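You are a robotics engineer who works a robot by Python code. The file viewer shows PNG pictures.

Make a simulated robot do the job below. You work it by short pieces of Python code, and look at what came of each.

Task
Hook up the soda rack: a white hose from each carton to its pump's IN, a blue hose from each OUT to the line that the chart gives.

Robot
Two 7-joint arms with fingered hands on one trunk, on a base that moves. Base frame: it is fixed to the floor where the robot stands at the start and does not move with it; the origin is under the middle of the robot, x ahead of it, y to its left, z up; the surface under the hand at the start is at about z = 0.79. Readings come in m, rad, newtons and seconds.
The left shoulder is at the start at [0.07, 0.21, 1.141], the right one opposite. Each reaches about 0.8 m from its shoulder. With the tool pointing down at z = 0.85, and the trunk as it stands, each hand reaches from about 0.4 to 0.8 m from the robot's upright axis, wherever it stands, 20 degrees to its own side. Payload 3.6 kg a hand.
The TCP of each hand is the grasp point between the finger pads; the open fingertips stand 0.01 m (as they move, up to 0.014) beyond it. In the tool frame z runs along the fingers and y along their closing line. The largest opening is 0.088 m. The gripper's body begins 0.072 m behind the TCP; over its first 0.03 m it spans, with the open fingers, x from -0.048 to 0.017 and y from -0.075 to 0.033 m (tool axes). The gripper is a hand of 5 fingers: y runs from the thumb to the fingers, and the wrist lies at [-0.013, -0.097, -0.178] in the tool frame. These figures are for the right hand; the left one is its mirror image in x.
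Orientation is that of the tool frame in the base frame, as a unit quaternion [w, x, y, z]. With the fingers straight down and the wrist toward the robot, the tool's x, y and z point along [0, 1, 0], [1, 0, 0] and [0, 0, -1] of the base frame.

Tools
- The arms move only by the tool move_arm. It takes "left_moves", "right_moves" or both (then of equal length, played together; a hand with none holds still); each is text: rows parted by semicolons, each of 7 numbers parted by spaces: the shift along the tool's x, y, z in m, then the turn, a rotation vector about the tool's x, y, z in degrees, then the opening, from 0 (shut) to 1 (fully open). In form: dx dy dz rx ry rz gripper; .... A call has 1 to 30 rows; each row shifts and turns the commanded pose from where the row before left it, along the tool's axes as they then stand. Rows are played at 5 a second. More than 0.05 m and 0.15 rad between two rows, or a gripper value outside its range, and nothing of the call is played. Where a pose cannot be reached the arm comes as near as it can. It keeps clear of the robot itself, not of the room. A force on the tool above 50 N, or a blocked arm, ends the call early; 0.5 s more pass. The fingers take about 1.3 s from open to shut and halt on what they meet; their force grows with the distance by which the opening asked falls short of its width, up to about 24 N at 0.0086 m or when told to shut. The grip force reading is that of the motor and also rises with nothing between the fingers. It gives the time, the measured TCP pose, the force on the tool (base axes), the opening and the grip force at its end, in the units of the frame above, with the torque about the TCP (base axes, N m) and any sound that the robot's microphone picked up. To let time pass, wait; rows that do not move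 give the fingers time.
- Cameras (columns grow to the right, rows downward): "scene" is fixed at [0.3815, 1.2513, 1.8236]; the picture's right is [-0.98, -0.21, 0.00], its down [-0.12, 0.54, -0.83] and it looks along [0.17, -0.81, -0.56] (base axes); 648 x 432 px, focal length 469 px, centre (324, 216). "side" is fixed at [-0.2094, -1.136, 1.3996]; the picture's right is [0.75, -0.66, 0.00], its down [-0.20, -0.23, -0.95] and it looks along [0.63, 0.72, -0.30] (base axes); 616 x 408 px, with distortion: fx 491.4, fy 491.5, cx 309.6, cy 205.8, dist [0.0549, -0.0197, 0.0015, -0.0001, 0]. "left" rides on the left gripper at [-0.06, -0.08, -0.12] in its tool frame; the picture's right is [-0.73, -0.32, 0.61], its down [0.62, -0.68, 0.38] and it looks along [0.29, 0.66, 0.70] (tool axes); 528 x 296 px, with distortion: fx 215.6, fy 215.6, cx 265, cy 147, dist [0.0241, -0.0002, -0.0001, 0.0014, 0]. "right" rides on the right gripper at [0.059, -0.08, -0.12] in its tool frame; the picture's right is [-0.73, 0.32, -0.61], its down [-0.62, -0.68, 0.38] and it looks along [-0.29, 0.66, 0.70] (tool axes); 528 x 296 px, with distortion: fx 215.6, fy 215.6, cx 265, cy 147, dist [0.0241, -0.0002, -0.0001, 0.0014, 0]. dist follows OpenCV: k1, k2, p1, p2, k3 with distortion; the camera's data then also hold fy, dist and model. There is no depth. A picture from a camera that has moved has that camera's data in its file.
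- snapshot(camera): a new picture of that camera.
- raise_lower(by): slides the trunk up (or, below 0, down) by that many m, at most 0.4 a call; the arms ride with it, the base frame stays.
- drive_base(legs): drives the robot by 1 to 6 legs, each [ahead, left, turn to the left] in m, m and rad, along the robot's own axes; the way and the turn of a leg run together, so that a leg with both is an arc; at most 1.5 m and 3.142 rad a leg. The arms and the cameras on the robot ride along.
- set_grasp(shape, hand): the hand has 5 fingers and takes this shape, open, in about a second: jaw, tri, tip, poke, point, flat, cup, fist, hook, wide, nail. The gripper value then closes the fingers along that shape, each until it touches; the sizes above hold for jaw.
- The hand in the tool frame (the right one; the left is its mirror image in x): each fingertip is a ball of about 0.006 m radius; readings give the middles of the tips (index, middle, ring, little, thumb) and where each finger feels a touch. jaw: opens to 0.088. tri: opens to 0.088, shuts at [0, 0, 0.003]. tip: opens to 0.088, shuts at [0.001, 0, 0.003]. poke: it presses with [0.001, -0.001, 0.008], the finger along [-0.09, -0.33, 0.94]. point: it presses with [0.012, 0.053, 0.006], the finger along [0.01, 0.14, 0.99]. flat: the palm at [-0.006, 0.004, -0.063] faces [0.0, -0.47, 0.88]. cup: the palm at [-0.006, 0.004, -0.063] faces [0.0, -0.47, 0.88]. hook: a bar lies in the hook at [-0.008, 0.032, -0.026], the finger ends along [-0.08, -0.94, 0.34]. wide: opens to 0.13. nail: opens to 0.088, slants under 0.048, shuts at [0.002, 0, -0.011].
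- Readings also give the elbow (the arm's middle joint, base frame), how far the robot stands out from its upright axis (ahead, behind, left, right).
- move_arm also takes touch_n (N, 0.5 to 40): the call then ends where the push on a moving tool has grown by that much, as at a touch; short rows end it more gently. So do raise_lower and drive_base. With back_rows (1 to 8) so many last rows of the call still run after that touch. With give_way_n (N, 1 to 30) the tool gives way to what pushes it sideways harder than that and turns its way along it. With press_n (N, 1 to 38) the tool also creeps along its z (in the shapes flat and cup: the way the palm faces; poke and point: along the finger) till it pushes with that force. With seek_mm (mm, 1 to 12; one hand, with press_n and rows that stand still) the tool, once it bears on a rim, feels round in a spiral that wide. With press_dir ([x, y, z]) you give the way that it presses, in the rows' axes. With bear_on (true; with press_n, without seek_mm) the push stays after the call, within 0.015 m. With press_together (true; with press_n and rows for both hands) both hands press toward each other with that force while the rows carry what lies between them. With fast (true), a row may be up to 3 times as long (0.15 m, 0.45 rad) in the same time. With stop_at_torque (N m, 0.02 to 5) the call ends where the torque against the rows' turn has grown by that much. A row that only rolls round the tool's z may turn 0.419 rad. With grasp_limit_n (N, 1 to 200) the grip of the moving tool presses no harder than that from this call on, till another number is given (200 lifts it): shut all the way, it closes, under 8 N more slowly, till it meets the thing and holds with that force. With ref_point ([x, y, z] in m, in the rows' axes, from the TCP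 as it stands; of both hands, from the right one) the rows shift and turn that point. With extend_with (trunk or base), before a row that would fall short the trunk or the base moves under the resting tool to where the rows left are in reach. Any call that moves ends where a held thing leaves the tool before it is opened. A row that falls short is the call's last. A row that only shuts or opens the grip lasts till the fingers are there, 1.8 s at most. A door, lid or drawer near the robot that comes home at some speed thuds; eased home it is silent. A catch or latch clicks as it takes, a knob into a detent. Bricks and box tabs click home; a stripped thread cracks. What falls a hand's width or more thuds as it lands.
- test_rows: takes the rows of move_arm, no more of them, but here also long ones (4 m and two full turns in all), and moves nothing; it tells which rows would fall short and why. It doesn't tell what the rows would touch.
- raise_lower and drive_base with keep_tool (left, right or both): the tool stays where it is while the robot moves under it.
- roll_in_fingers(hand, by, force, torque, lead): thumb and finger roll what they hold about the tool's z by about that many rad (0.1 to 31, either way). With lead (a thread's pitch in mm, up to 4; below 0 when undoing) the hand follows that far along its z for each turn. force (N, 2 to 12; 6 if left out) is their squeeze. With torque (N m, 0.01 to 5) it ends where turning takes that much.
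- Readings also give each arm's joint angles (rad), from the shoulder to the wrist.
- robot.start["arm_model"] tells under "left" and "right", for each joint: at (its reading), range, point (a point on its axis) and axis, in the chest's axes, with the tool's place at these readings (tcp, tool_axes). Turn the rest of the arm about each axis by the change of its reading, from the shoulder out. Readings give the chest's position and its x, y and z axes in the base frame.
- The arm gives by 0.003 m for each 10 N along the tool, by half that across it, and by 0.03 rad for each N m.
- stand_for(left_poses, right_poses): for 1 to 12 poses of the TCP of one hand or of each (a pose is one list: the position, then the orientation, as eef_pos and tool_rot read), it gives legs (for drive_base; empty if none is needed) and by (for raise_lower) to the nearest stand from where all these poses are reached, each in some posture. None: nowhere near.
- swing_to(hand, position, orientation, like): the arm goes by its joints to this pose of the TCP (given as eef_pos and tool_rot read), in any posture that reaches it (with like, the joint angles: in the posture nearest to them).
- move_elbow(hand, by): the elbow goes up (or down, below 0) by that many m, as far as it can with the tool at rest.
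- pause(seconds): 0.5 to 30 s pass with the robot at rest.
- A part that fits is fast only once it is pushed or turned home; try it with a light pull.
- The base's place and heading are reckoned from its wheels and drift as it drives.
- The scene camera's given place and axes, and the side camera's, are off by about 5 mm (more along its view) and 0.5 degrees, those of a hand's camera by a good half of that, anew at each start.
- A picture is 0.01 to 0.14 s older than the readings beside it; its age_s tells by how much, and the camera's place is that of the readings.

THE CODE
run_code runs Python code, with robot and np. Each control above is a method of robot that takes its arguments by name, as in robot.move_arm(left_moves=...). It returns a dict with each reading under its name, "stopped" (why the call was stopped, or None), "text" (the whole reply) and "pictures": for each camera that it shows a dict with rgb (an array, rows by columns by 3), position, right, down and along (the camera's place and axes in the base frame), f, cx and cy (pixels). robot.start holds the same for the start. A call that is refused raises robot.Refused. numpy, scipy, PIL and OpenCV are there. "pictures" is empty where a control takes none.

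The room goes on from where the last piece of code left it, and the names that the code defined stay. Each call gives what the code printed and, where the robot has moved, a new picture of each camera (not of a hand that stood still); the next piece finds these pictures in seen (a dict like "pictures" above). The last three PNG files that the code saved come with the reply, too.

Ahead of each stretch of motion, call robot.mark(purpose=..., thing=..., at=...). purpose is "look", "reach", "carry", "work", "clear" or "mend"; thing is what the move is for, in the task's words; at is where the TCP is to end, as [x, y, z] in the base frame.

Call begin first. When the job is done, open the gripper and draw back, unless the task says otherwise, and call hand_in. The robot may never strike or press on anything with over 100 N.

Request:
begin()

```text
The code runs in /workdir/runs/start0.
time_s: 0.0
left_eef_pos: [0.4104, 0.0378, 1.3152]
left_tool_rot: [0.0, 0.706, 0.708, 0.0]
left_contact_force: [-0.4, 0.0, 0.7]
left_wrist_torque: [0.03, 0.0, 0.0]
left_gripper_width: 0.088
left_grip_force: 0.0
left_shape: jaw
left_fingertips: [[-0.0047, 0.0495, 0.0019], [0.0089, 0.0498, 0.0024], [0.0241, 0.0497, -0.0003], [0.0359, 0.0483, -0.0152], [-0.0003, -0.0497, 0.001]]
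left_joint angles: [2.862, 0.361, -1.998, 1.611, 2.169, -1.41, 1.068]
left_elbow: [0.1615, 0.2914, 1.4204]
right_eef_pos: [0.4055, -0.4134, 0.9829]
right_tool_rot: [-0.001, 0.707, 0.707, 0.0]
right_contact_force: [-0.3, 0.9, 0.8]
right_wrist_torque: [-0.02, 0.01, 0.01]
right_gripper_width: 0.0875
right_grip_force: 0.0
right_shape: jaw
right_fingertips: [[0.005, 0.0492, 0.0019], [-0.0086, 0.0501, 0.0025], [-0.0233, 0.0503, 0.0006], [-0.0356, 0.0486, -0.0163], [0.0002, -0.0499, 0.0018]]
right_joint angles: [-0.105, 2.56, -0.585, 2.208, 1.107, 0.047, 1.236]
right_elbow: [0.1195, -0.3916, 1.3828]
trunk travel left (down, up): [-0.676, 0.264]
robot x, y, heading: [0.0016, -0.0002, -0.002]
stands out: [0.473, 0.267, 0.365, 0.482]
chest position: [0.0015, -0.0011, 1.14]
chest axes: [[1.0, 0.0, -0.0017], [0.0, 1.0, 0.001], [0.0017, -0.001, 1.0]]
at 0 s; pictures: scene, right, left, side
```

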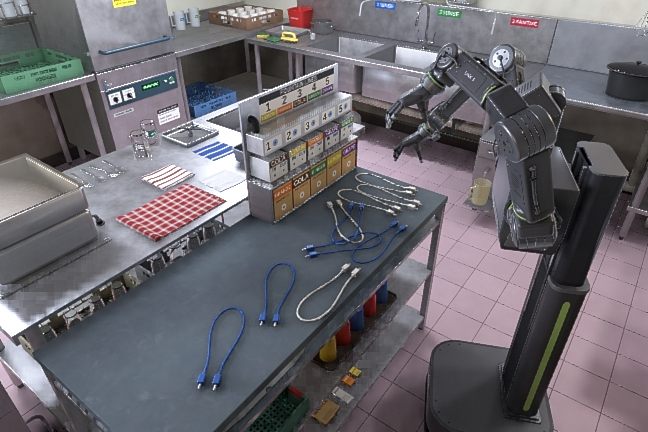

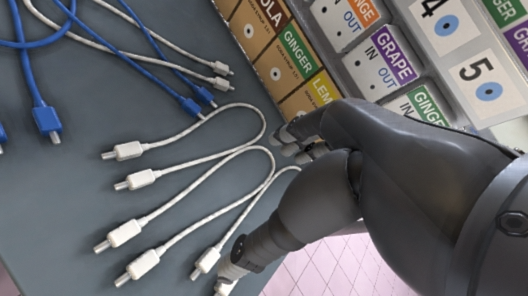

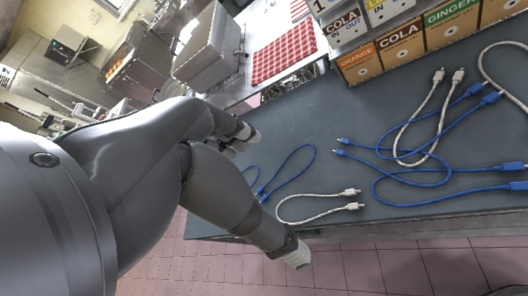

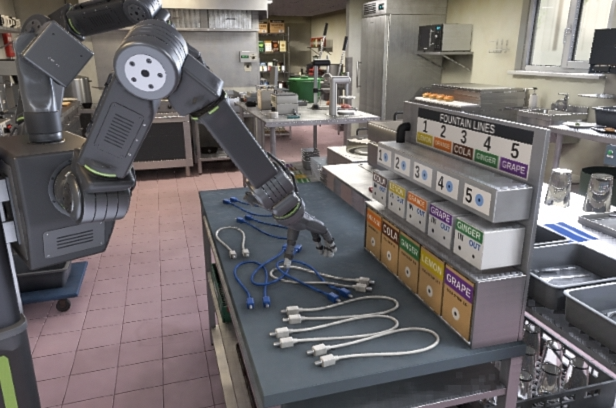

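```python
import numpy as np, cv2
from PIL import Image
print(robot.start.keys())
P=robot.start['pictures']
for k,v in P.items():
    print(k,{a:(b if a!='rgb' else b.shape) for a,b in v.items()})
def crop(p,box,s,name):
    im=Image.fromarray(p['rgb']).crop(box); im=im.resize((im.width*s,im.height*s),Image.LANCZOS); im.save(name)
crop(P['side'],(340,90,560,360),5,'a.png')
crop(P['scene'],(230,50,440,270),5,'b.png')
crop(P['side'],(200,180,460,390),5,'c.png')
print(robot.start['arm_model'])
print(robot.start['text'])
```

```text
dict_keys(['stopped', 'text', 'time_s', 'left_eef_pos', 'left_tool_rot', 'left_contact_force', 'left_wrist_torque', 'left_gripper_width', 'left_grip_force', 'left_shape', 'left_fingertips', 'left_joint angles', 'left_elbow', 'right_eef_pos', 'right_tool_rot', 'right_contact_force', 'right_wrist_torque', 'right_gripper_width', 'right_grip_force', 'right_shape', 'right_fingertips', 'right_joint angles', 'right_elbow', 'trunk travel left (down, up)', 'robot x, y, heading', 'stands out', 'chest position', 'chest axes', 'pictures', 'arm_model'])
scene {'position': array([0.3815, 1.2513, 1.8236]), 'right': array([-0.978 , -0.2084,  0.    ]), 'down': array([-0.1158,  0.5437, -0.8312]), 'along': array([ 0.1732, -0.813 , -0.5559]), 'f': 468.9, 'cx': 324.0, 'cy': 216.0, 'age_s': 0.052, 'rgb': (432, 648, 3)}
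right {'position': array([ 0.328 , -0.3542,  1.1027]), 'right': array([ 0.3252, -0.726 ,  0.6059]), 'down': array([-0.6811, -0.6243, -0.3826]), 'along': array([ 0.6561, -0.2882, -0.6975]), 'f': 215.6, 'cx': 265.0, 'cy': 147.0, 'fy': 215.6, 'dist': array([ 0.0241, -0.0002, -0.0001,  0.0014,  0.    ]), 'model': 'radial', 'age_s': 0.022, 'rgb': (296, 528, 3)}
left {'position': array([ 0.3303, -0.0217,  1.4349]), 'right': array([-0.322 , -0.7265, -0.607 ]), 'down': array([-0.6814,  0.623 , -0.3842]), 'along': array([ 0.6572,  0.29  , -0.6956]), 'f': 215.6, 'cx': 265.0, 'cy': 147.0, 'fy': 215.6, 'dist': array([ 0.0241, -0.0002, -0.0001,  0.0014,  0.    ]), 'model': 'radial', 'age_s': 0.029, 'rgb': (296, 528, 3)}
side {'position': array([-0.2094, -1.136 ,  1.3996]), 'right': array([ 0.7513, -0.66  ,  0.    ]), 'down': array([-0.1998, -0.2274, -0.9531]), 'along': array([ 0.629 ,  0.716 , -0.3027]), 'f': 491.4, 'cx': 309.6, 'cy': 205.8, 'fy': 491.5, 'dist': array([ 0.0549, -0.0197,  0.0015, -0.0001,  0.    ]), 'model': 'radial', 'age_s': 0.027, 'rgb': (408, 616, 3)}
{'left': {'at': [2.86199, 0.36198, -1.99805, 1.61059, 2.16892, -1.41058, 1.06867], 'range': [[-1.15192, 2.96706], [-0.40143, 2.56563], [-2.56563, 2.56563], [0.03491, 2.51327], [-2.86234, 2.86234], [-1.41372, 1.41372], [-3.00197, 3.00197]], 'point': [[0.0681, 0.1435, 0.0001], [0.0681, 0.2114, 0.0], [0.0917, 0.2441, 0.0828], [0.161, 0.2956, 0.2816], [0.2134, 0.2244, 0.323], [0.3077, 0.0532, 0.3549], [0.3409, 0.0532, 0.3111]], 'axis': [[0.0, -1.0, 0.001], [-0.9616, 0.0003, 0.2743], [-0.2565, -0.3551, -0.8989], [0.835, 0.3871, -0.3912], [-0.4763, 0.8644, -0.1613], [-0.698, -0.4832, -0.5285], [-0.6039, 0.0004, 0.7971]], 'slides': [False, False, False, False, False, False, False], 'tcp': [0.405, 0.0404, 0.1773], 'tool_axes':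 [[-0.0014, 1.0, -0.0016], [1.0, 0.0014, 0.0026], [0.0026, -0.0016, -1.0]]}, 'right': {'at': [-0.10489, 2.55987, -0.58503, 2.20784, 1.10741, 0.04782, 1.23499], 'range': [[-1.15192, 2.96706], [-0.40143, 2.56563], [-2.56563, 2.56563], [0.03491, 2.51327], [-2.86234, 2.86234], [-1.41372, 1.41372], [-3.00197, 3.00197]], 'point': [[0.0681, -0.1412, 0.0004], [0.0681, -0.2092, 0.0005], [0.076, -0.2597, 0.077], [0.1177, -0.3909, 0.2443], [0.1885, -0.4159, 0.182], [0.3054, -0.4248, 0.0224], [0.3386, -0.4248, -0.0215]], 'axis': [[0.0, -1.0, 0.001], [-0.9947, 0.0001, 0.1029], [0.086, -0.5487, 0.8316], [0.5965, 0.6969, 0.3981], [0.5903, -0.0449, -0.8059], [0.7531, -0.3288, 0.5699], [0.6035, 0.0003, -0.7974]], 'slides': [False, False, False, False, False, False, False], 'tcp': [0.4027, -0.4122, -0.1553], 'tool_axes': [[-0.0009, 1.0, -0.0003], [1.0, 0.0009, 0.0021], [0.0021, -0.0003, -1.0]]}}
time_s: 0.0
left_eef_pos: [0.4104, 0.0378, 1.3152]
left_tool_rot: [0.0, 0.706, 0.708, 0.0]
left_contact_force: [-0.4, 0.0, 0.7]
left_wrist_torque: [0.03, 0.0, 0.0]
left_gripper_width: 0.088
left_grip_force: 0.0
left_shape: jaw
left_fingertips: [[-0.0047, 0.0495, 0.0019], [0.0089, 0.0498, 0.0024], [0.0241, 0.0497, -0.0003], [0.0359, 0.0483, -0.0152], [-0.0003, -0.0497, 0.001]]
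left_joint angles: [2.862, 0.361, -1.998, 1.611, 2.169, -1.41, 1.068]
left_elbow: [0.1615, 0.2914, 1.4204]
right_eef_pos: [0.4055, -0.4134, 0.9829]
right_tool_rot: [-0.001, 0.707, 0.707, 0.0]
right_contact_force: [-0.3, 0.9, 0.8]
right_wrist_torque: [-0.02, 0.01, 0.01]
right_gripper_width: 0.0875
right_grip_force: 0.0
right_shape: jaw
right_fingertips: [[0.005, 0.0492, 0.0019], [-0.0086, 0.0501, 0.0025], [-0.0233, 0.0503, 0.0006], [-0.0356, 0.0486, -0.0163], [0.0002, -0.0499, 0.0018]]
right_joint angles: [-0.105, 2.56, -0.585, 2.208, 1.107, 0.047, 1.236]
right_elbow: [0.1195, -0.3916, 1.3828]
trunk travel left (down, up): [-0.676, 0.264]
robot x, y, heading: [0.0016, -0.0002, -0.002]
stands out: [0.473, 0.267, 0.365, 0.482]
chest position: [0.0015, -0.0011, 1.14]
chest axes: [[1.0, 0.0, -0.0017], [0.0, 1.0, 0.001], [0.0017, -0.001, 1.0]]
at 0 s; pictures: a.png, b.png, c.png
```

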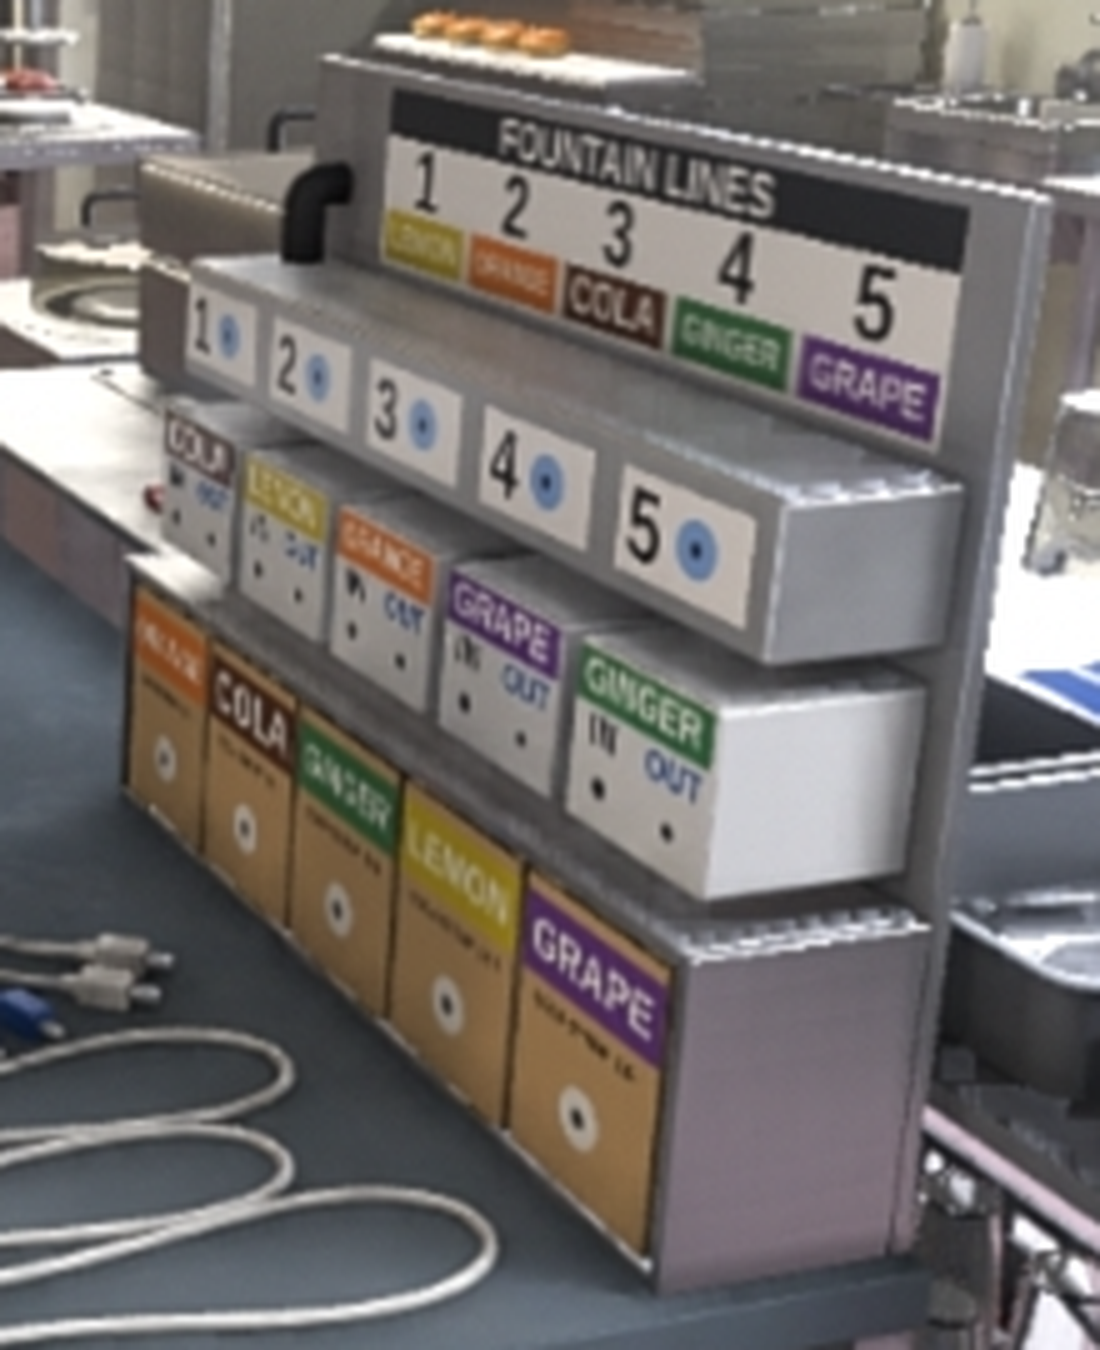

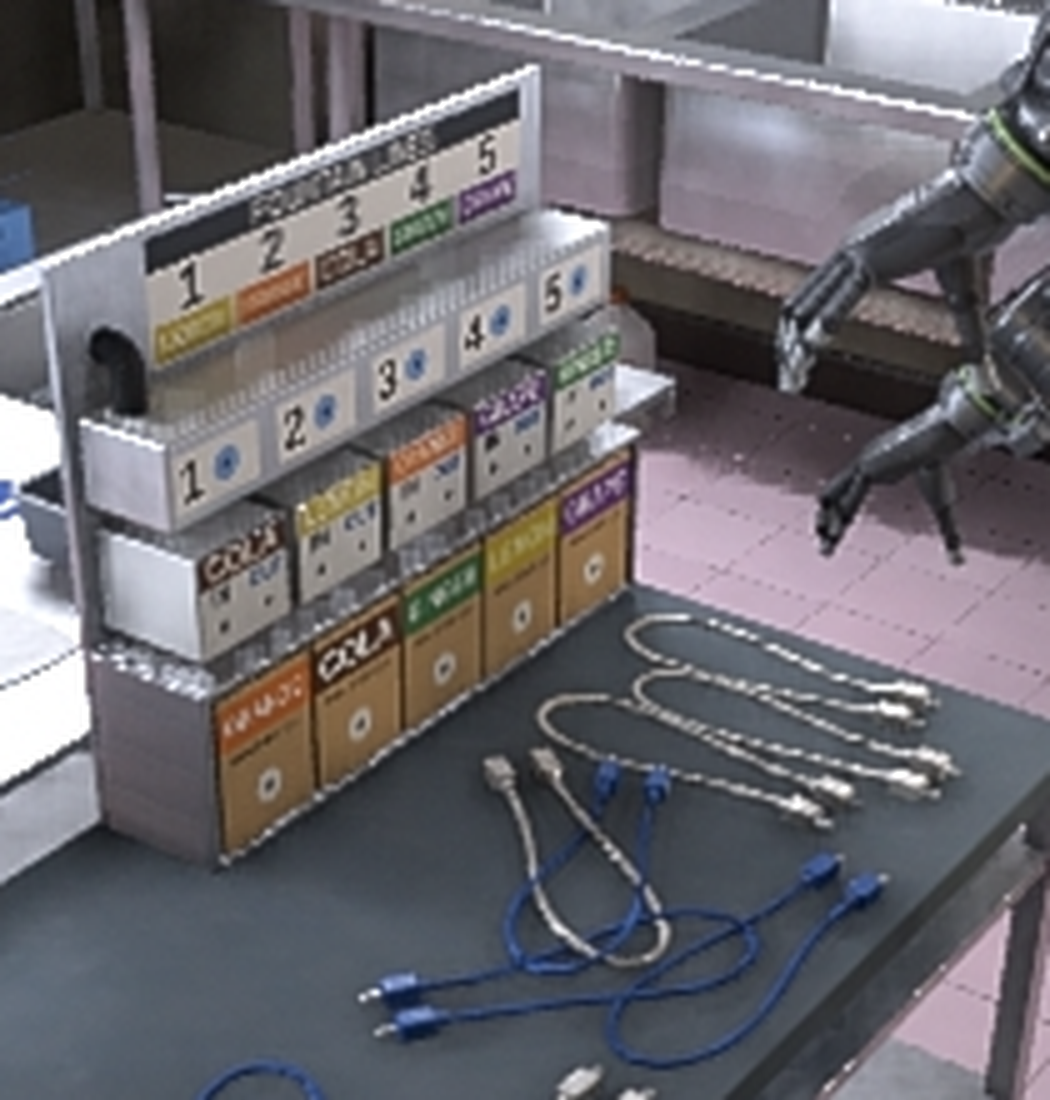

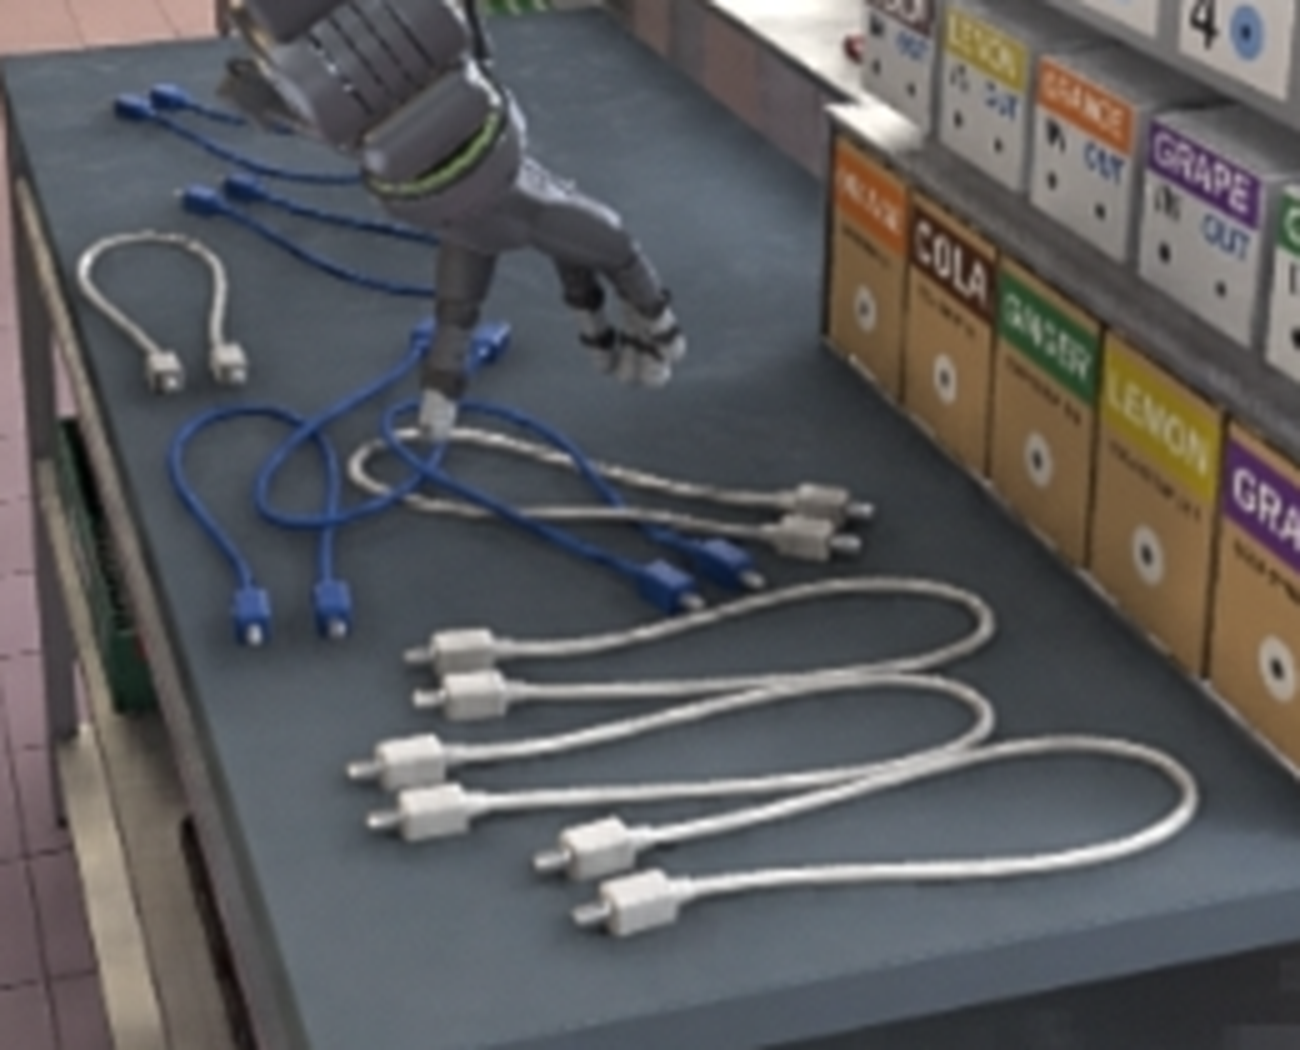

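```python
import time
from scipy.spatial.transform import Rotation as Rot
from scipy.optimize import least_squares
def snap(cam,n=1):
    ims=[]
    for i in range(n):
        r=robot.snapshot(camera=cam); p=r['pictures'][cam]; ims.append(p['rgb'].astype(float))
    p=dict(p); p['rgb']=np.clip(np.mean(ims,0)+0.5,0,255).astype(np.uint8); return p
S0={c:snap(c,4) for c in ['scene','side','left','right']}
print(robot.snapshot(camera='left')['text'])
def K(p): return np.array([[p['f'],0,p['cx']],[0,p.get('fy',p['f']),p['cy']],[0,0,1.]])
def Rc(p): 
    M=np.array([p['right'],p['down'],p['along']]); u,s,vt=np.linalg.svd(M); return u@vt
def dist(p): return np.array(p.get('dist',np.zeros(5)),float)
def proj(p,X):
    X=np.atleast_2d(np.array(X,float)); c=(X-p['position'])@Rc(p).T
    uv,_=cv2.projectPoints(c,np.zeros(3),np.zeros(3),K(p),dist(p)); return uv.reshape(-1,2)
def ray(p,uv):
    n=cv2.undistortPoints(np.array(uv,float).reshape(-1,1,2),K(p),dist(p)).reshape(-1,2)
    d=np.c_[n,np.ones(len(n))]@Rc(p); return (d/np.linalg.norm(d,axis=1)[:,None])
def onz(p,uv,z):
    d=ray(p,uv); return p['position']+d*((z-p['position'][2])/d[:,2])[:,None]
def tri(obs):
    A=np.zeros((3,3));b=np.zeros(3)
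    for p,uv in obs:
        d=ray(p,uv)[0]; M=np.eye(3)-np.outer(d,d); A+=M;b+=M@p['position']
    X=np.linalg.solve(A,b); return X,[ (proj(p,X)[0]-uv).round(1) for p,uv in obs]
def ortho(p,O,U,V,nu,nv):
    # picture of the plane O+u*U+v*V
    uu,vv=np.meshgrid(np.arange(nu),np.arange(nv))
    X=np.array(O)+uu.reshape(-1,1)*np.array(U)+vv.reshape(-1,1)*np.array(V)
    c=(X-p['position'])@Rc(p).T
    x=c[:,0]/c[:,2];y=c[:,1]/c[:,2];r2=x*x+y*y;k=dist(p)
    f=1+k[0]*r2+k[1]*r2*r2
    xd=x*f+2*k[2]*x*y+k[3]*(r2+2*x*x); yd=y*f+k[2]*(r2+2*y*y)+2*k[3]*x*y
    Kk=K(p);mx=(xd*Kk[0,0]+Kk[0,2]);my=(yd*Kk[1,1]+Kk[1,2])
    bad=(c[:,2]<0.01)|(r2>4);mx[bad]=-99
    return cv2.remap(p['rgb'],mx.reshape(nv,nu).astype(np.float32),my.reshape(nv,nu).astype(np.float32),cv2.INTER_CUBIC)
np.set_printoptions(precision=4,suppress=True,linewidth=160)
# px from the enlarged crops
def fromcrop(o,s,uv): return np.array(o)+(np.array(uv,float)+0.5)/s-0.5
side_px={'C1':(165,760),'C2':(245,828),'C3':(337,909),'C4':(447,1003),'C5':(577,1117),'I1':(177,517),'O1':(211,540),'I2':(258,570),'O2':(298,596),'I3':(352,630),'O3':(400,661),'I4':(465,703),'O4':(521,739),'I5':(598,789),'O5':(667,832),'L1':(229,337),'L2':(318,377),'L3':(422,425),'L4':(546,482),'L5':(697,551)}
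scene_px={'C1':(268,785),'C2':(360,724),'C3':(444,668),'C4':(521,617),'C5':(594,569),'I1':(225,626),'O1':(270,601),'I2':(321,570),'O2':(362,546),'I3':(409,518),'O3':(448,496),'I4':(493,469),'O4':(529,449),'I5':(570,424),'O5':(603,405),'L1':(227,463),'L2':(325,412),'L3':(416,365),'L4':(500,321),'L5':(577,281)}
T0={}
for k in side_px:
    X,e=tri([(S0['side'],fromcrop((340,90),5,side_px[k])),(S0['scene'],fromcrop((230,50),5,scene_px[k]))]); T0[k]=X; print(k,X,e)
for c in ['left','right']:
    crop(S0[c],(0,0,528,296),3,c+'.png')
```

```text
taken
C1 [ 0.8556 -0.2146  0.8424] [array([ 0. , -0.1]), array([0., 0.])]
C2 [ 0.8082 -0.3165  0.8438] [array([-0.1,  0.1]), array([-0. , -0.1])]
C3 [ 0.7612 -0.418   0.8444] [array([-0.,  0.]), array([-0., -0.])]
C4 [ 0.7154 -0.5192  0.8448] [array([-0.1,  0.2]), array([-0.1, -0.1])]
C5 [ 0.6682 -0.6209  0.8452] [array([-0.2,  0.2]), array([-0.1, -0.1])]
I1 [ 0.8764 -0.1982  0.9889] [array([ 0.1, -0.1]), array([0. , 0.1])]
O1 [ 0.855  -0.2432  0.9887] [array([ 0., -0.]), array([0., 0.])]
I2 [ 0.8303 -0.299   0.9888] [array([ 0.1, -0.1]), array([0.1, 0.1])]
O2 [ 0.8092 -0.3442  0.9891] [array([ 0.1, -0.2]), array([0.1, 0.1])]
I3 [ 0.7845 -0.3994  0.9894] [array([ 0.1, -0.2]), array([0.1, 0.1])]
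O3 [ 0.7629 -0.4455  0.9895] [array([ 0.1, -0.1]), array([0. , 0.1])]
I4 [ 0.737  -0.5025  0.9897] [array([ 0.1, -0.2]), array([0.1, 0.1])]
O4 [ 0.7154 -0.5478  0.99  ] [array([ 0.1, -0.1]), array([0., 0.])]
I5 [ 0.6899 -0.604   0.9903] [array([ 0.2, -0.2]), array([0.1, 0.1])]
O5 [ 0.6688 -0.6495  0.9908] [array([ 0.1, -0.1]), array([0. , 0.1])]
L1 [ 0.8776 -0.2309  1.1043] [array([ 0.1, -0.2]), array([0.1, 0.2])]
L2 [ 0.8316 -0.3317  1.1049] [array([ 0.1, -0.2]), array([0.1, 0.2])]
L3 [ 0.785  -0.4332  1.1052] [array([ 0.2, -0.3]), array([0.1, 0.2])]
L4 [ 0.7383 -0.535   1.1057] [array([ 0.3, -0.5]), array([0.1, 0.3])]
L5 [ 0.6923 -0.6369  1.1058] [array([ 0.4, -0.6]), array([0.1, 0.3])]
at 0 s; pictures: left.png, right.png
```

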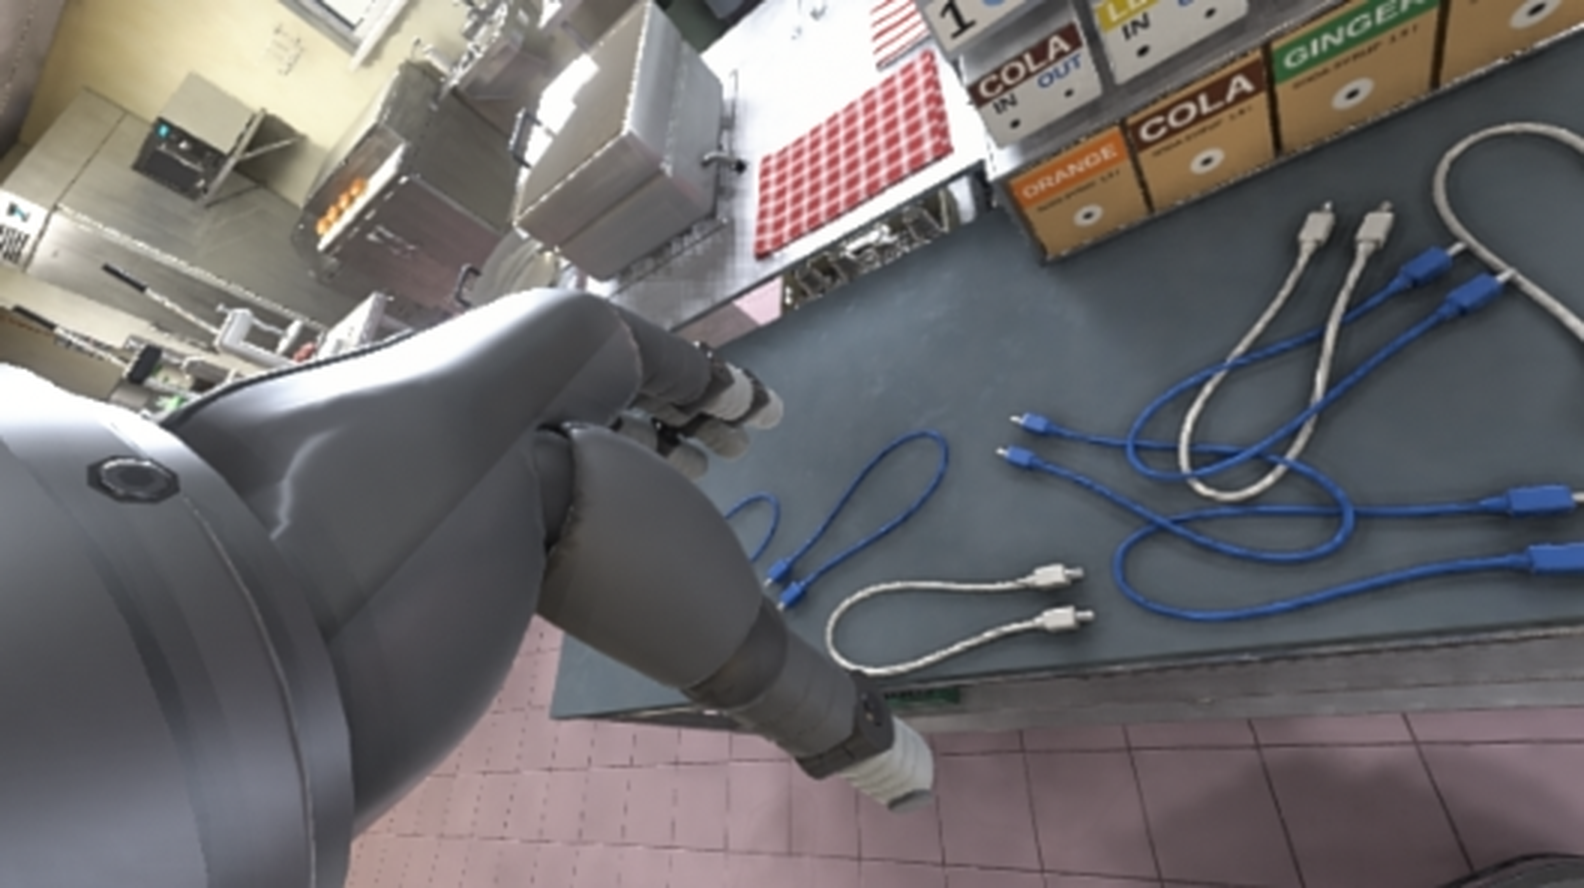

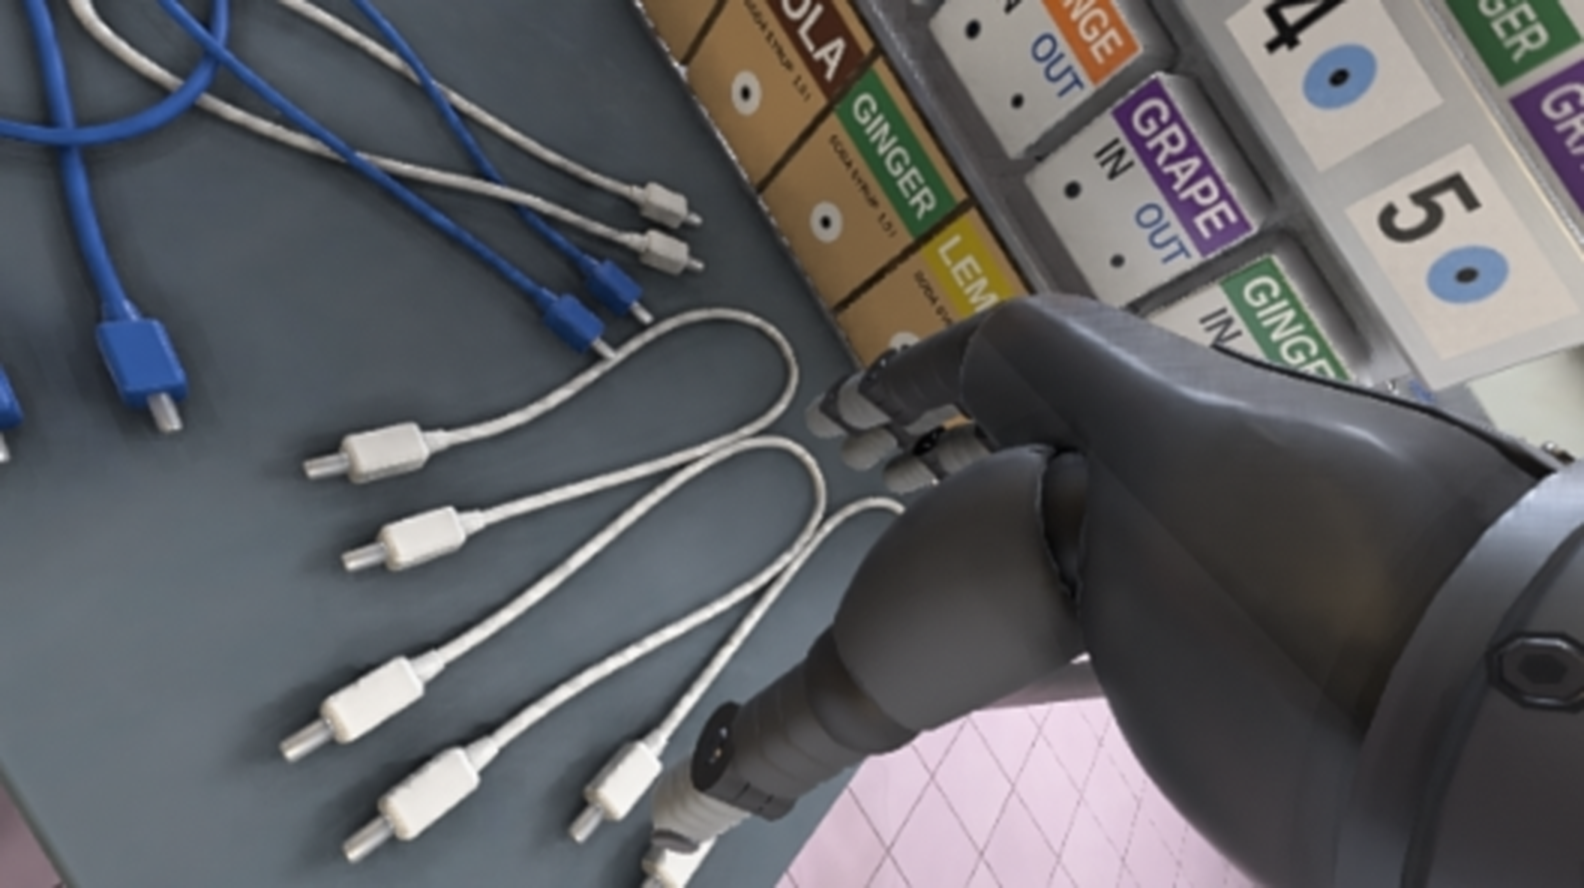

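```python
left_px={'C1':(1088,215),'C2':(1207,161),'C3':(1353,94),'C4':(1537,11),'I1':(1015,124),'O1':(1068,92),'I2':(1143,51),'O2':(1210,13)}
right_px={'C2':(745,93),'C3':(826,222),'I3':(973,29),'O3':(1017,101),'I4':(1073,189),'O4':(1118,261),'L4':(1339,77),'L5':(1466,275)}
obs0={'side':{k:fromcrop((340,90),5,v) for k,v in side_px.items()},'scene':{k:fromcrop((230,50),5,v) for k,v in scene_px.items()},
 'left':{k:fromcrop((0,0),3,v) for k,v in left_px.items()},'right':{k:fromcrop((0,0),3,v) for k,v in right_px.items()}}
def adj(p,d):
    q=dict(p); R=Rc(p); R2=Rot.from_rotvec(d[3:6]).as_matrix()@R
    q['right'],q['down'],q['along']=R2; q['position']=p['position']+R.T@d[:3]; return q
def rack_pts(r):
    x0,y0,yaw,pitch,zc,zp,zl,dp,dl,hs,op,ol=r
    n=np.array([np.cos(yaw),np.sin(yaw),0]);t=np.array([-np.sin(yaw),np.cos(yaw),0]);O=np.array([x0,y0,0]);ez=np.array([0,0,1.])
    D={}
    for i in range(5):
        s=(2-i)*pitch
        D[f'C{i+1}']=O+t*s+ez*zc
        D[f'I{i+1}']=O+t*(s+op+hs)+n*dp+ez*zp
        D[f'O{i+1}']=O+t*(s+op-hs)+n*dp+ez*zp
        D[f'L{i+1}']=O+t*(s+ol)+n*dl+ez*zl
    return D
cams=['side','scene','left','right']
sig={'side':[.005,.005,.008]+[.0087]*3,'scene':[.005,.005,.008]+[.0087]*3,'left':[.003,.003,.004]+[.005]*3,'right':[.003,.003,.004]+[.005]*3}
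def res(v):
    D=rack_pts(v[:12]); out=[]
    for j,c in enumerate(cams):
        d=v[12+6*j:18+6*j]; q=adj(S0[c],d)
        ks=list(obs0[c]); out+=list(((proj(q,[D[k] for k in ks])-np.array([obs0[c][k] for k in ks]))/0.25).ravel()); out+=list(d/np.array(sig[c]))
    return np.array(out)
v0=np.r_[0.76,-0.418,-0.432,0.112,0.844,0.989,1.105,0.012,0.028,0.025,0,-0.004,np.zeros(24)]
s=least_squares(res,v0,x_scale=0.01); print(s.x[:12],np.degrees(s.x[2])); print(s.x[12:].reshape(4,6)); print(np.sqrt(np.mean(s.fun**2)))
print(np.sqrt(np.diag(np.linalg.inv(s.jac.T@s.jac)))[:12])
RK=s.x[:12].copy(); CAL={c:s.x[12+6*j:18+6*j].copy() for j,c in enumerate(cams)}
A0={c:adj(S0[c],CAL[c]) for c in cams}
SOCK=rack_pts(RK)
# pin tips, for the table height
for nm,o in {'w1':[('right',fromcrop((0,0),3,(307,469))),('side',fromcrop((200,180),5,(407,656)))],
             'w3':[('right',fromcrop((0,0),3,(284,752))),('side',fromcrop((200,180),5,(350,772)))],
             'b':[('right',fromcrop((0,0),3,(171,427))),('side',fromcrop((200,180),5,(337,630)))],
             'w':[('right',fromcrop((0,0),3,(702,266))),('side',fromcrop((200,180),5,(857,544))),('left',fromcrop((0,0),3,(1388,203)))]}.items():
    print(nm,tri([(A0[c],uv) for c,uv in o]))
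```

```text
[ 0.7647 -0.4084 -0.4249  0.1118  0.8421  0.9877  1.1035  0.0128  0.028   0.025  -0.     -0.0048] -24.342775174436074
[[-0.0018 -0.0015  0.0011 -0.0006  0.0027 -0.0023]
 [-0.0004  0.0014 -0.0004  0.0023  0.0024  0.0009]
 [ 0.0012  0.0008 -0.0048  0.0026 -0.0065  0.0024]
 [ 0.0003 -0.0017  0.0045  0.0006 -0.0019 -0.0026]]
0.4945084281603291
[0.0033 0.0027 0.0028 0.0004 0.0033 0.003  0.0028 0.0006 0.001  0.0002 0.0004 0.0006]
w1 (array([ 0.4302, -0.2963,  0.8036]), [array([-0.5,  0.2]), array([ 0.2, -0.1])])
w3 (array([ 0.3502, -0.358 ,  0.8028]), [array([-0.7,  0.3]), array([ 0.2, -0. ])])
b (array([ 0.4169, -0.258 ,  0.8065]), [array([-0.6,  0.1]), array([ 0.2, -0. ])])
w (array([ 0.6776, -0.3616,  0.8045]), [array([0. , 0.2]), array([ 0.1, -0.2]), array([-0.1,  0.1])])
at 0 s; pictures: none, as the robot has not moved
```

```python
from PIL import ImageDraw
def topview(p,x0,x1,y0,y1,z,res,name=None,grid=0.05):
    nu=int((y1-y0)/res);nv=int((x1-x0)/res)
    im=ortho(p,[x1,y1,z],[0,-res,0],[-res,0,0],nu,nv)
    im=Image.fromarray(im);d=ImageDraw.Draw(im)
    for x in np.arange(np.ceil(x0/grid)*grid,x1,grid):
        v=(x1-x)/res; d.line([(0,v),(8,v)],fill=(255,255,0)); d.text((10,v-5),f'{x:.2f}',fill=(255,255,0))
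        for y in np.arange(np.ceil(y0/grid)*grid,y1,grid):
            u=(y1-y)/res; d.ellipse([u-1,v-1,u+1,v+1],fill=(255,255,0))
    for y in np.arange(np.ceil(y0/grid)*grid,y1,grid):
        u=(y1-y)/res; d.text((u-12,2),f'{y:.2f}',fill=(255,255,0))
    if name: im.save(name)
    return im
topview(A0['scene'],0.15,1.05,-0.75,0.7,0.804,0.001,'a.png')
topview(A0['left'],0.25,0.95,-0.5,0.55,0.804,0.00075,'b.png')
topview(A0['right'],0.2,0.8,-0.7,0.0,0.804,0.0005,'c.png')
```

```text
at 0 s; pictures: a.png, b.png, c.png
```

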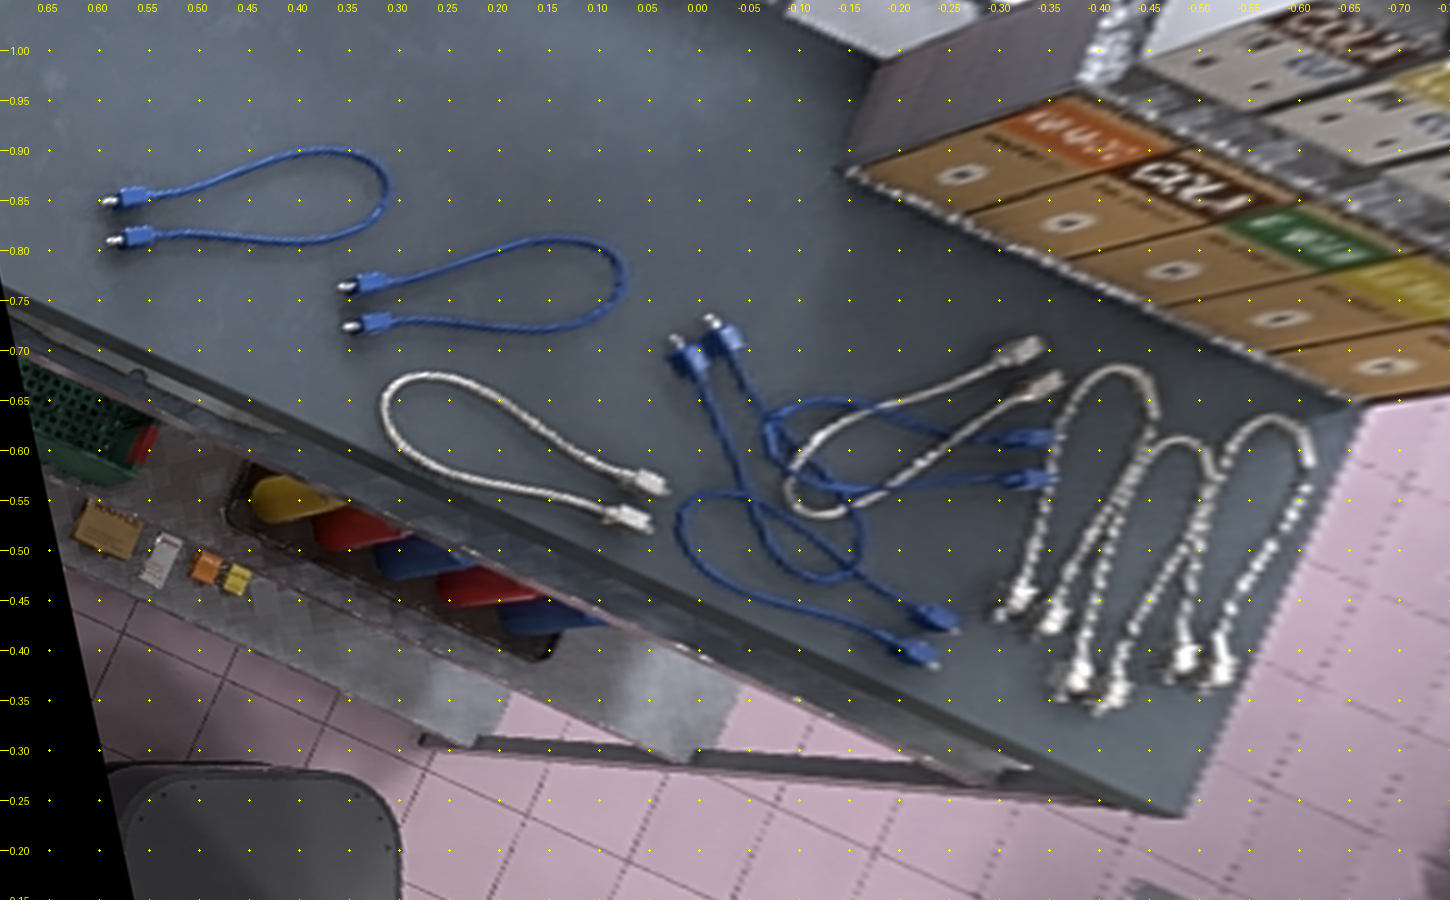

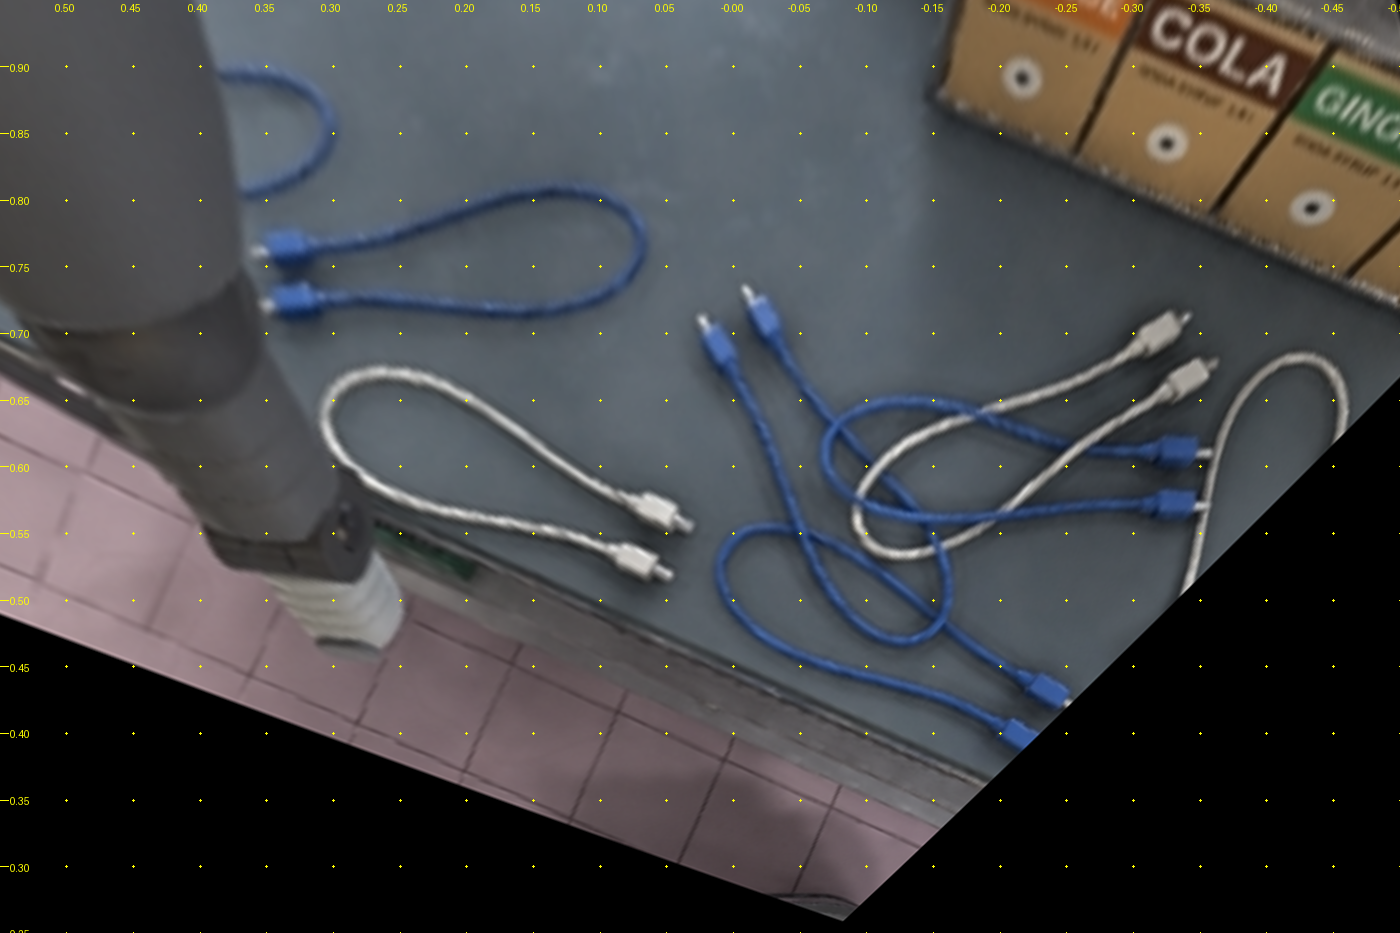

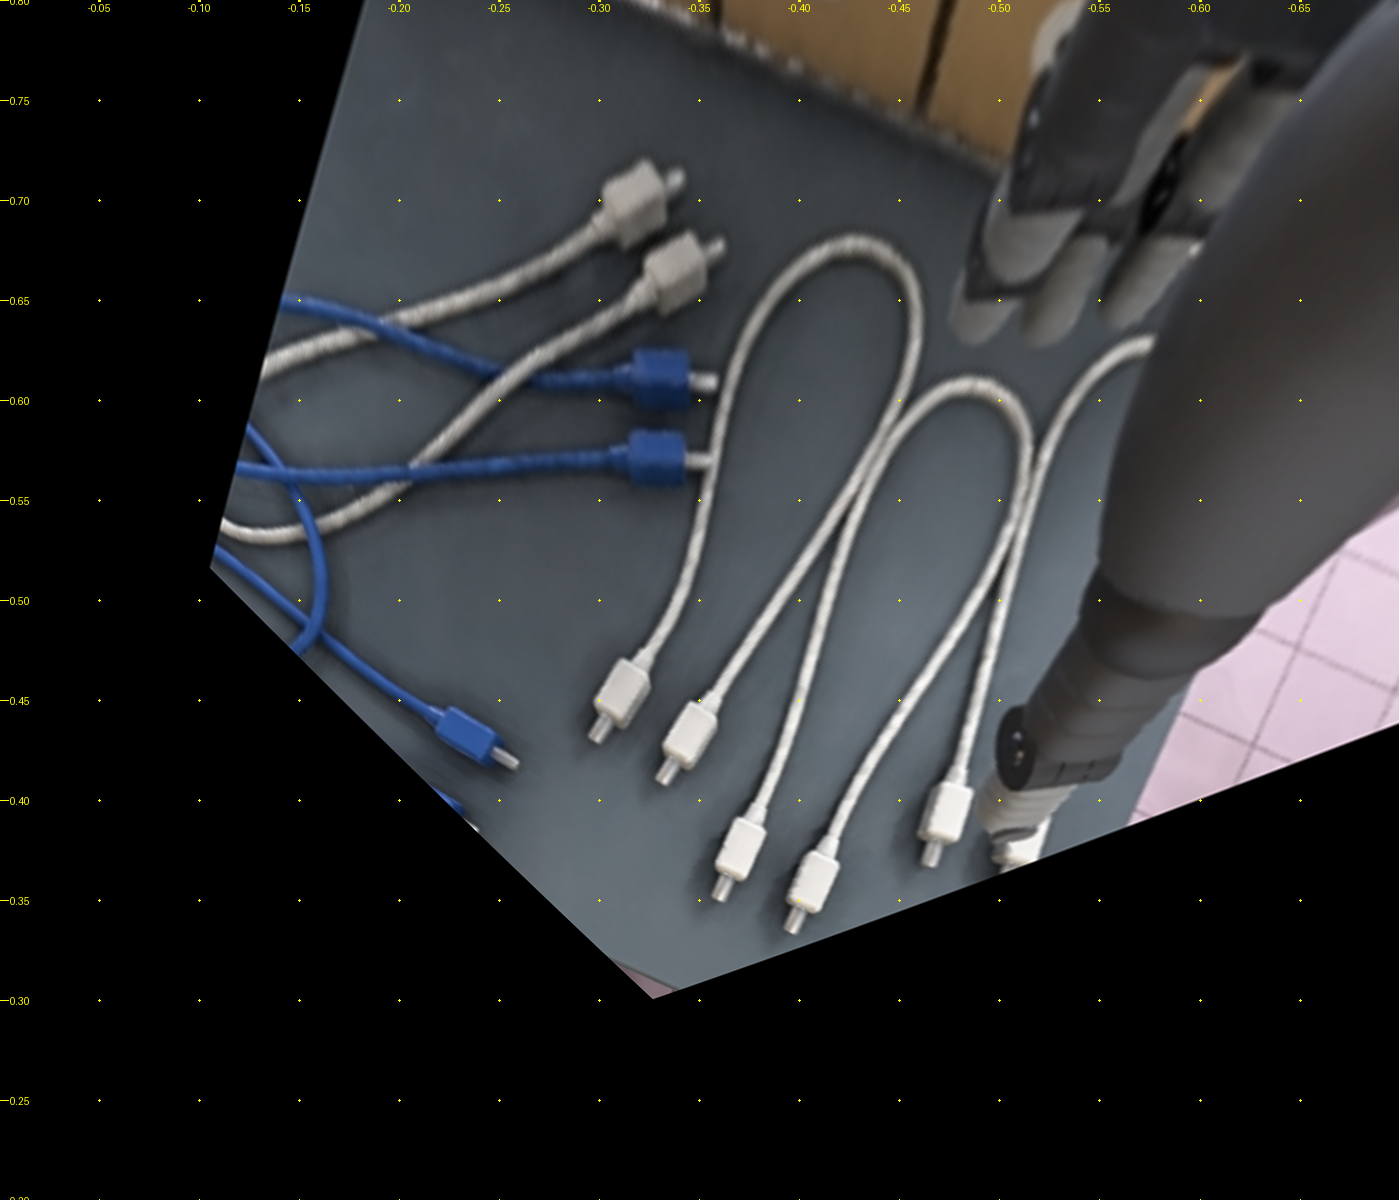

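```python
import os; print(os.cpu_count())
im=[]
def cropim(p,c,h,s):
    x,y=int(round(c[0])),int(round(c[1]))
    return Image.fromarray(p['rgb']).crop((x-h,y-h,x+h,y+h)).resize((2*h*s,2*h*s),Image.BICUBIC),(x-h,y-h)
def boxlines(c,R,L,W,H,PL,pr=0.0035):
    # c centre of body, R columns: pin axis, side, up
    V=np.array([[a*L/2,b*W/2,d*H/2] for a in(-1,1) for b in(-1,1) for d in(-1,1)])
    E=[(i,j) for i in range(8) for j in range(i+1,8) if bin(i^j).count('1')==1]
    segs=[(V[i],V[j]) for i,j in E]
    an=np.linspace(0,2*np.pi,13)
    ring=[np.array([L/2+PL,pr*np.cos(a),pr*np.sin(a)]) for a in an]
    segs+=[(ring[i],ring[i+1]) for i in range(12)]+[(np.array([L/2,0,0]),np.array([L/2+PL,0,0]))]
    return [(c+R@a,c+R@b) for a,b in segs]
def Rz(a): return Rot.from_rotvec([0,0,a]).as_matrix()
def tile(ims,nc,name):
    w=max(i.width for i in ims);h=max(i.height for i in ims);nr=(len(ims)+nc-1)//nc
    o=Image.new('RGB',(w*nc,h*nr))
    for k,i in enumerate(ims): o.paste(i,((k%nc)*w,(k//nc)*h))
    o.save(name)
ims=[]
for c in [(0.375,-0.371),(0.433,-0.234),(0.57,-0.329)]:
    for cam,h,s in [('right',25,9),('side',15,15)]:
        i,o=cropim(A0[cam],proj(A0[cam],[*c,0.804])[0],h,s); ims.append(i); print(c,cam,o,s)
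tile([ims[k] for k in (0,2,4,1,3,5)],3,'a.png')
topview(A0['scene'],-0.35,0.9,-0.7,0.7,0.24,0.0015,'b.png',grid=0.1)
```

```text
2
(0.375, -0.371) right (100, 208) 9
(0.375, -0.371) side (267, 317) 15
(0.433, -0.234) right (23, 94) 9
(0.433, -0.234) side (252, 286) 15
(0.57, -0.329) right (166, 83) 9
(0.57, -0.329) side (318, 282) 15
at 0 s; pictures: a.png, b.png
```

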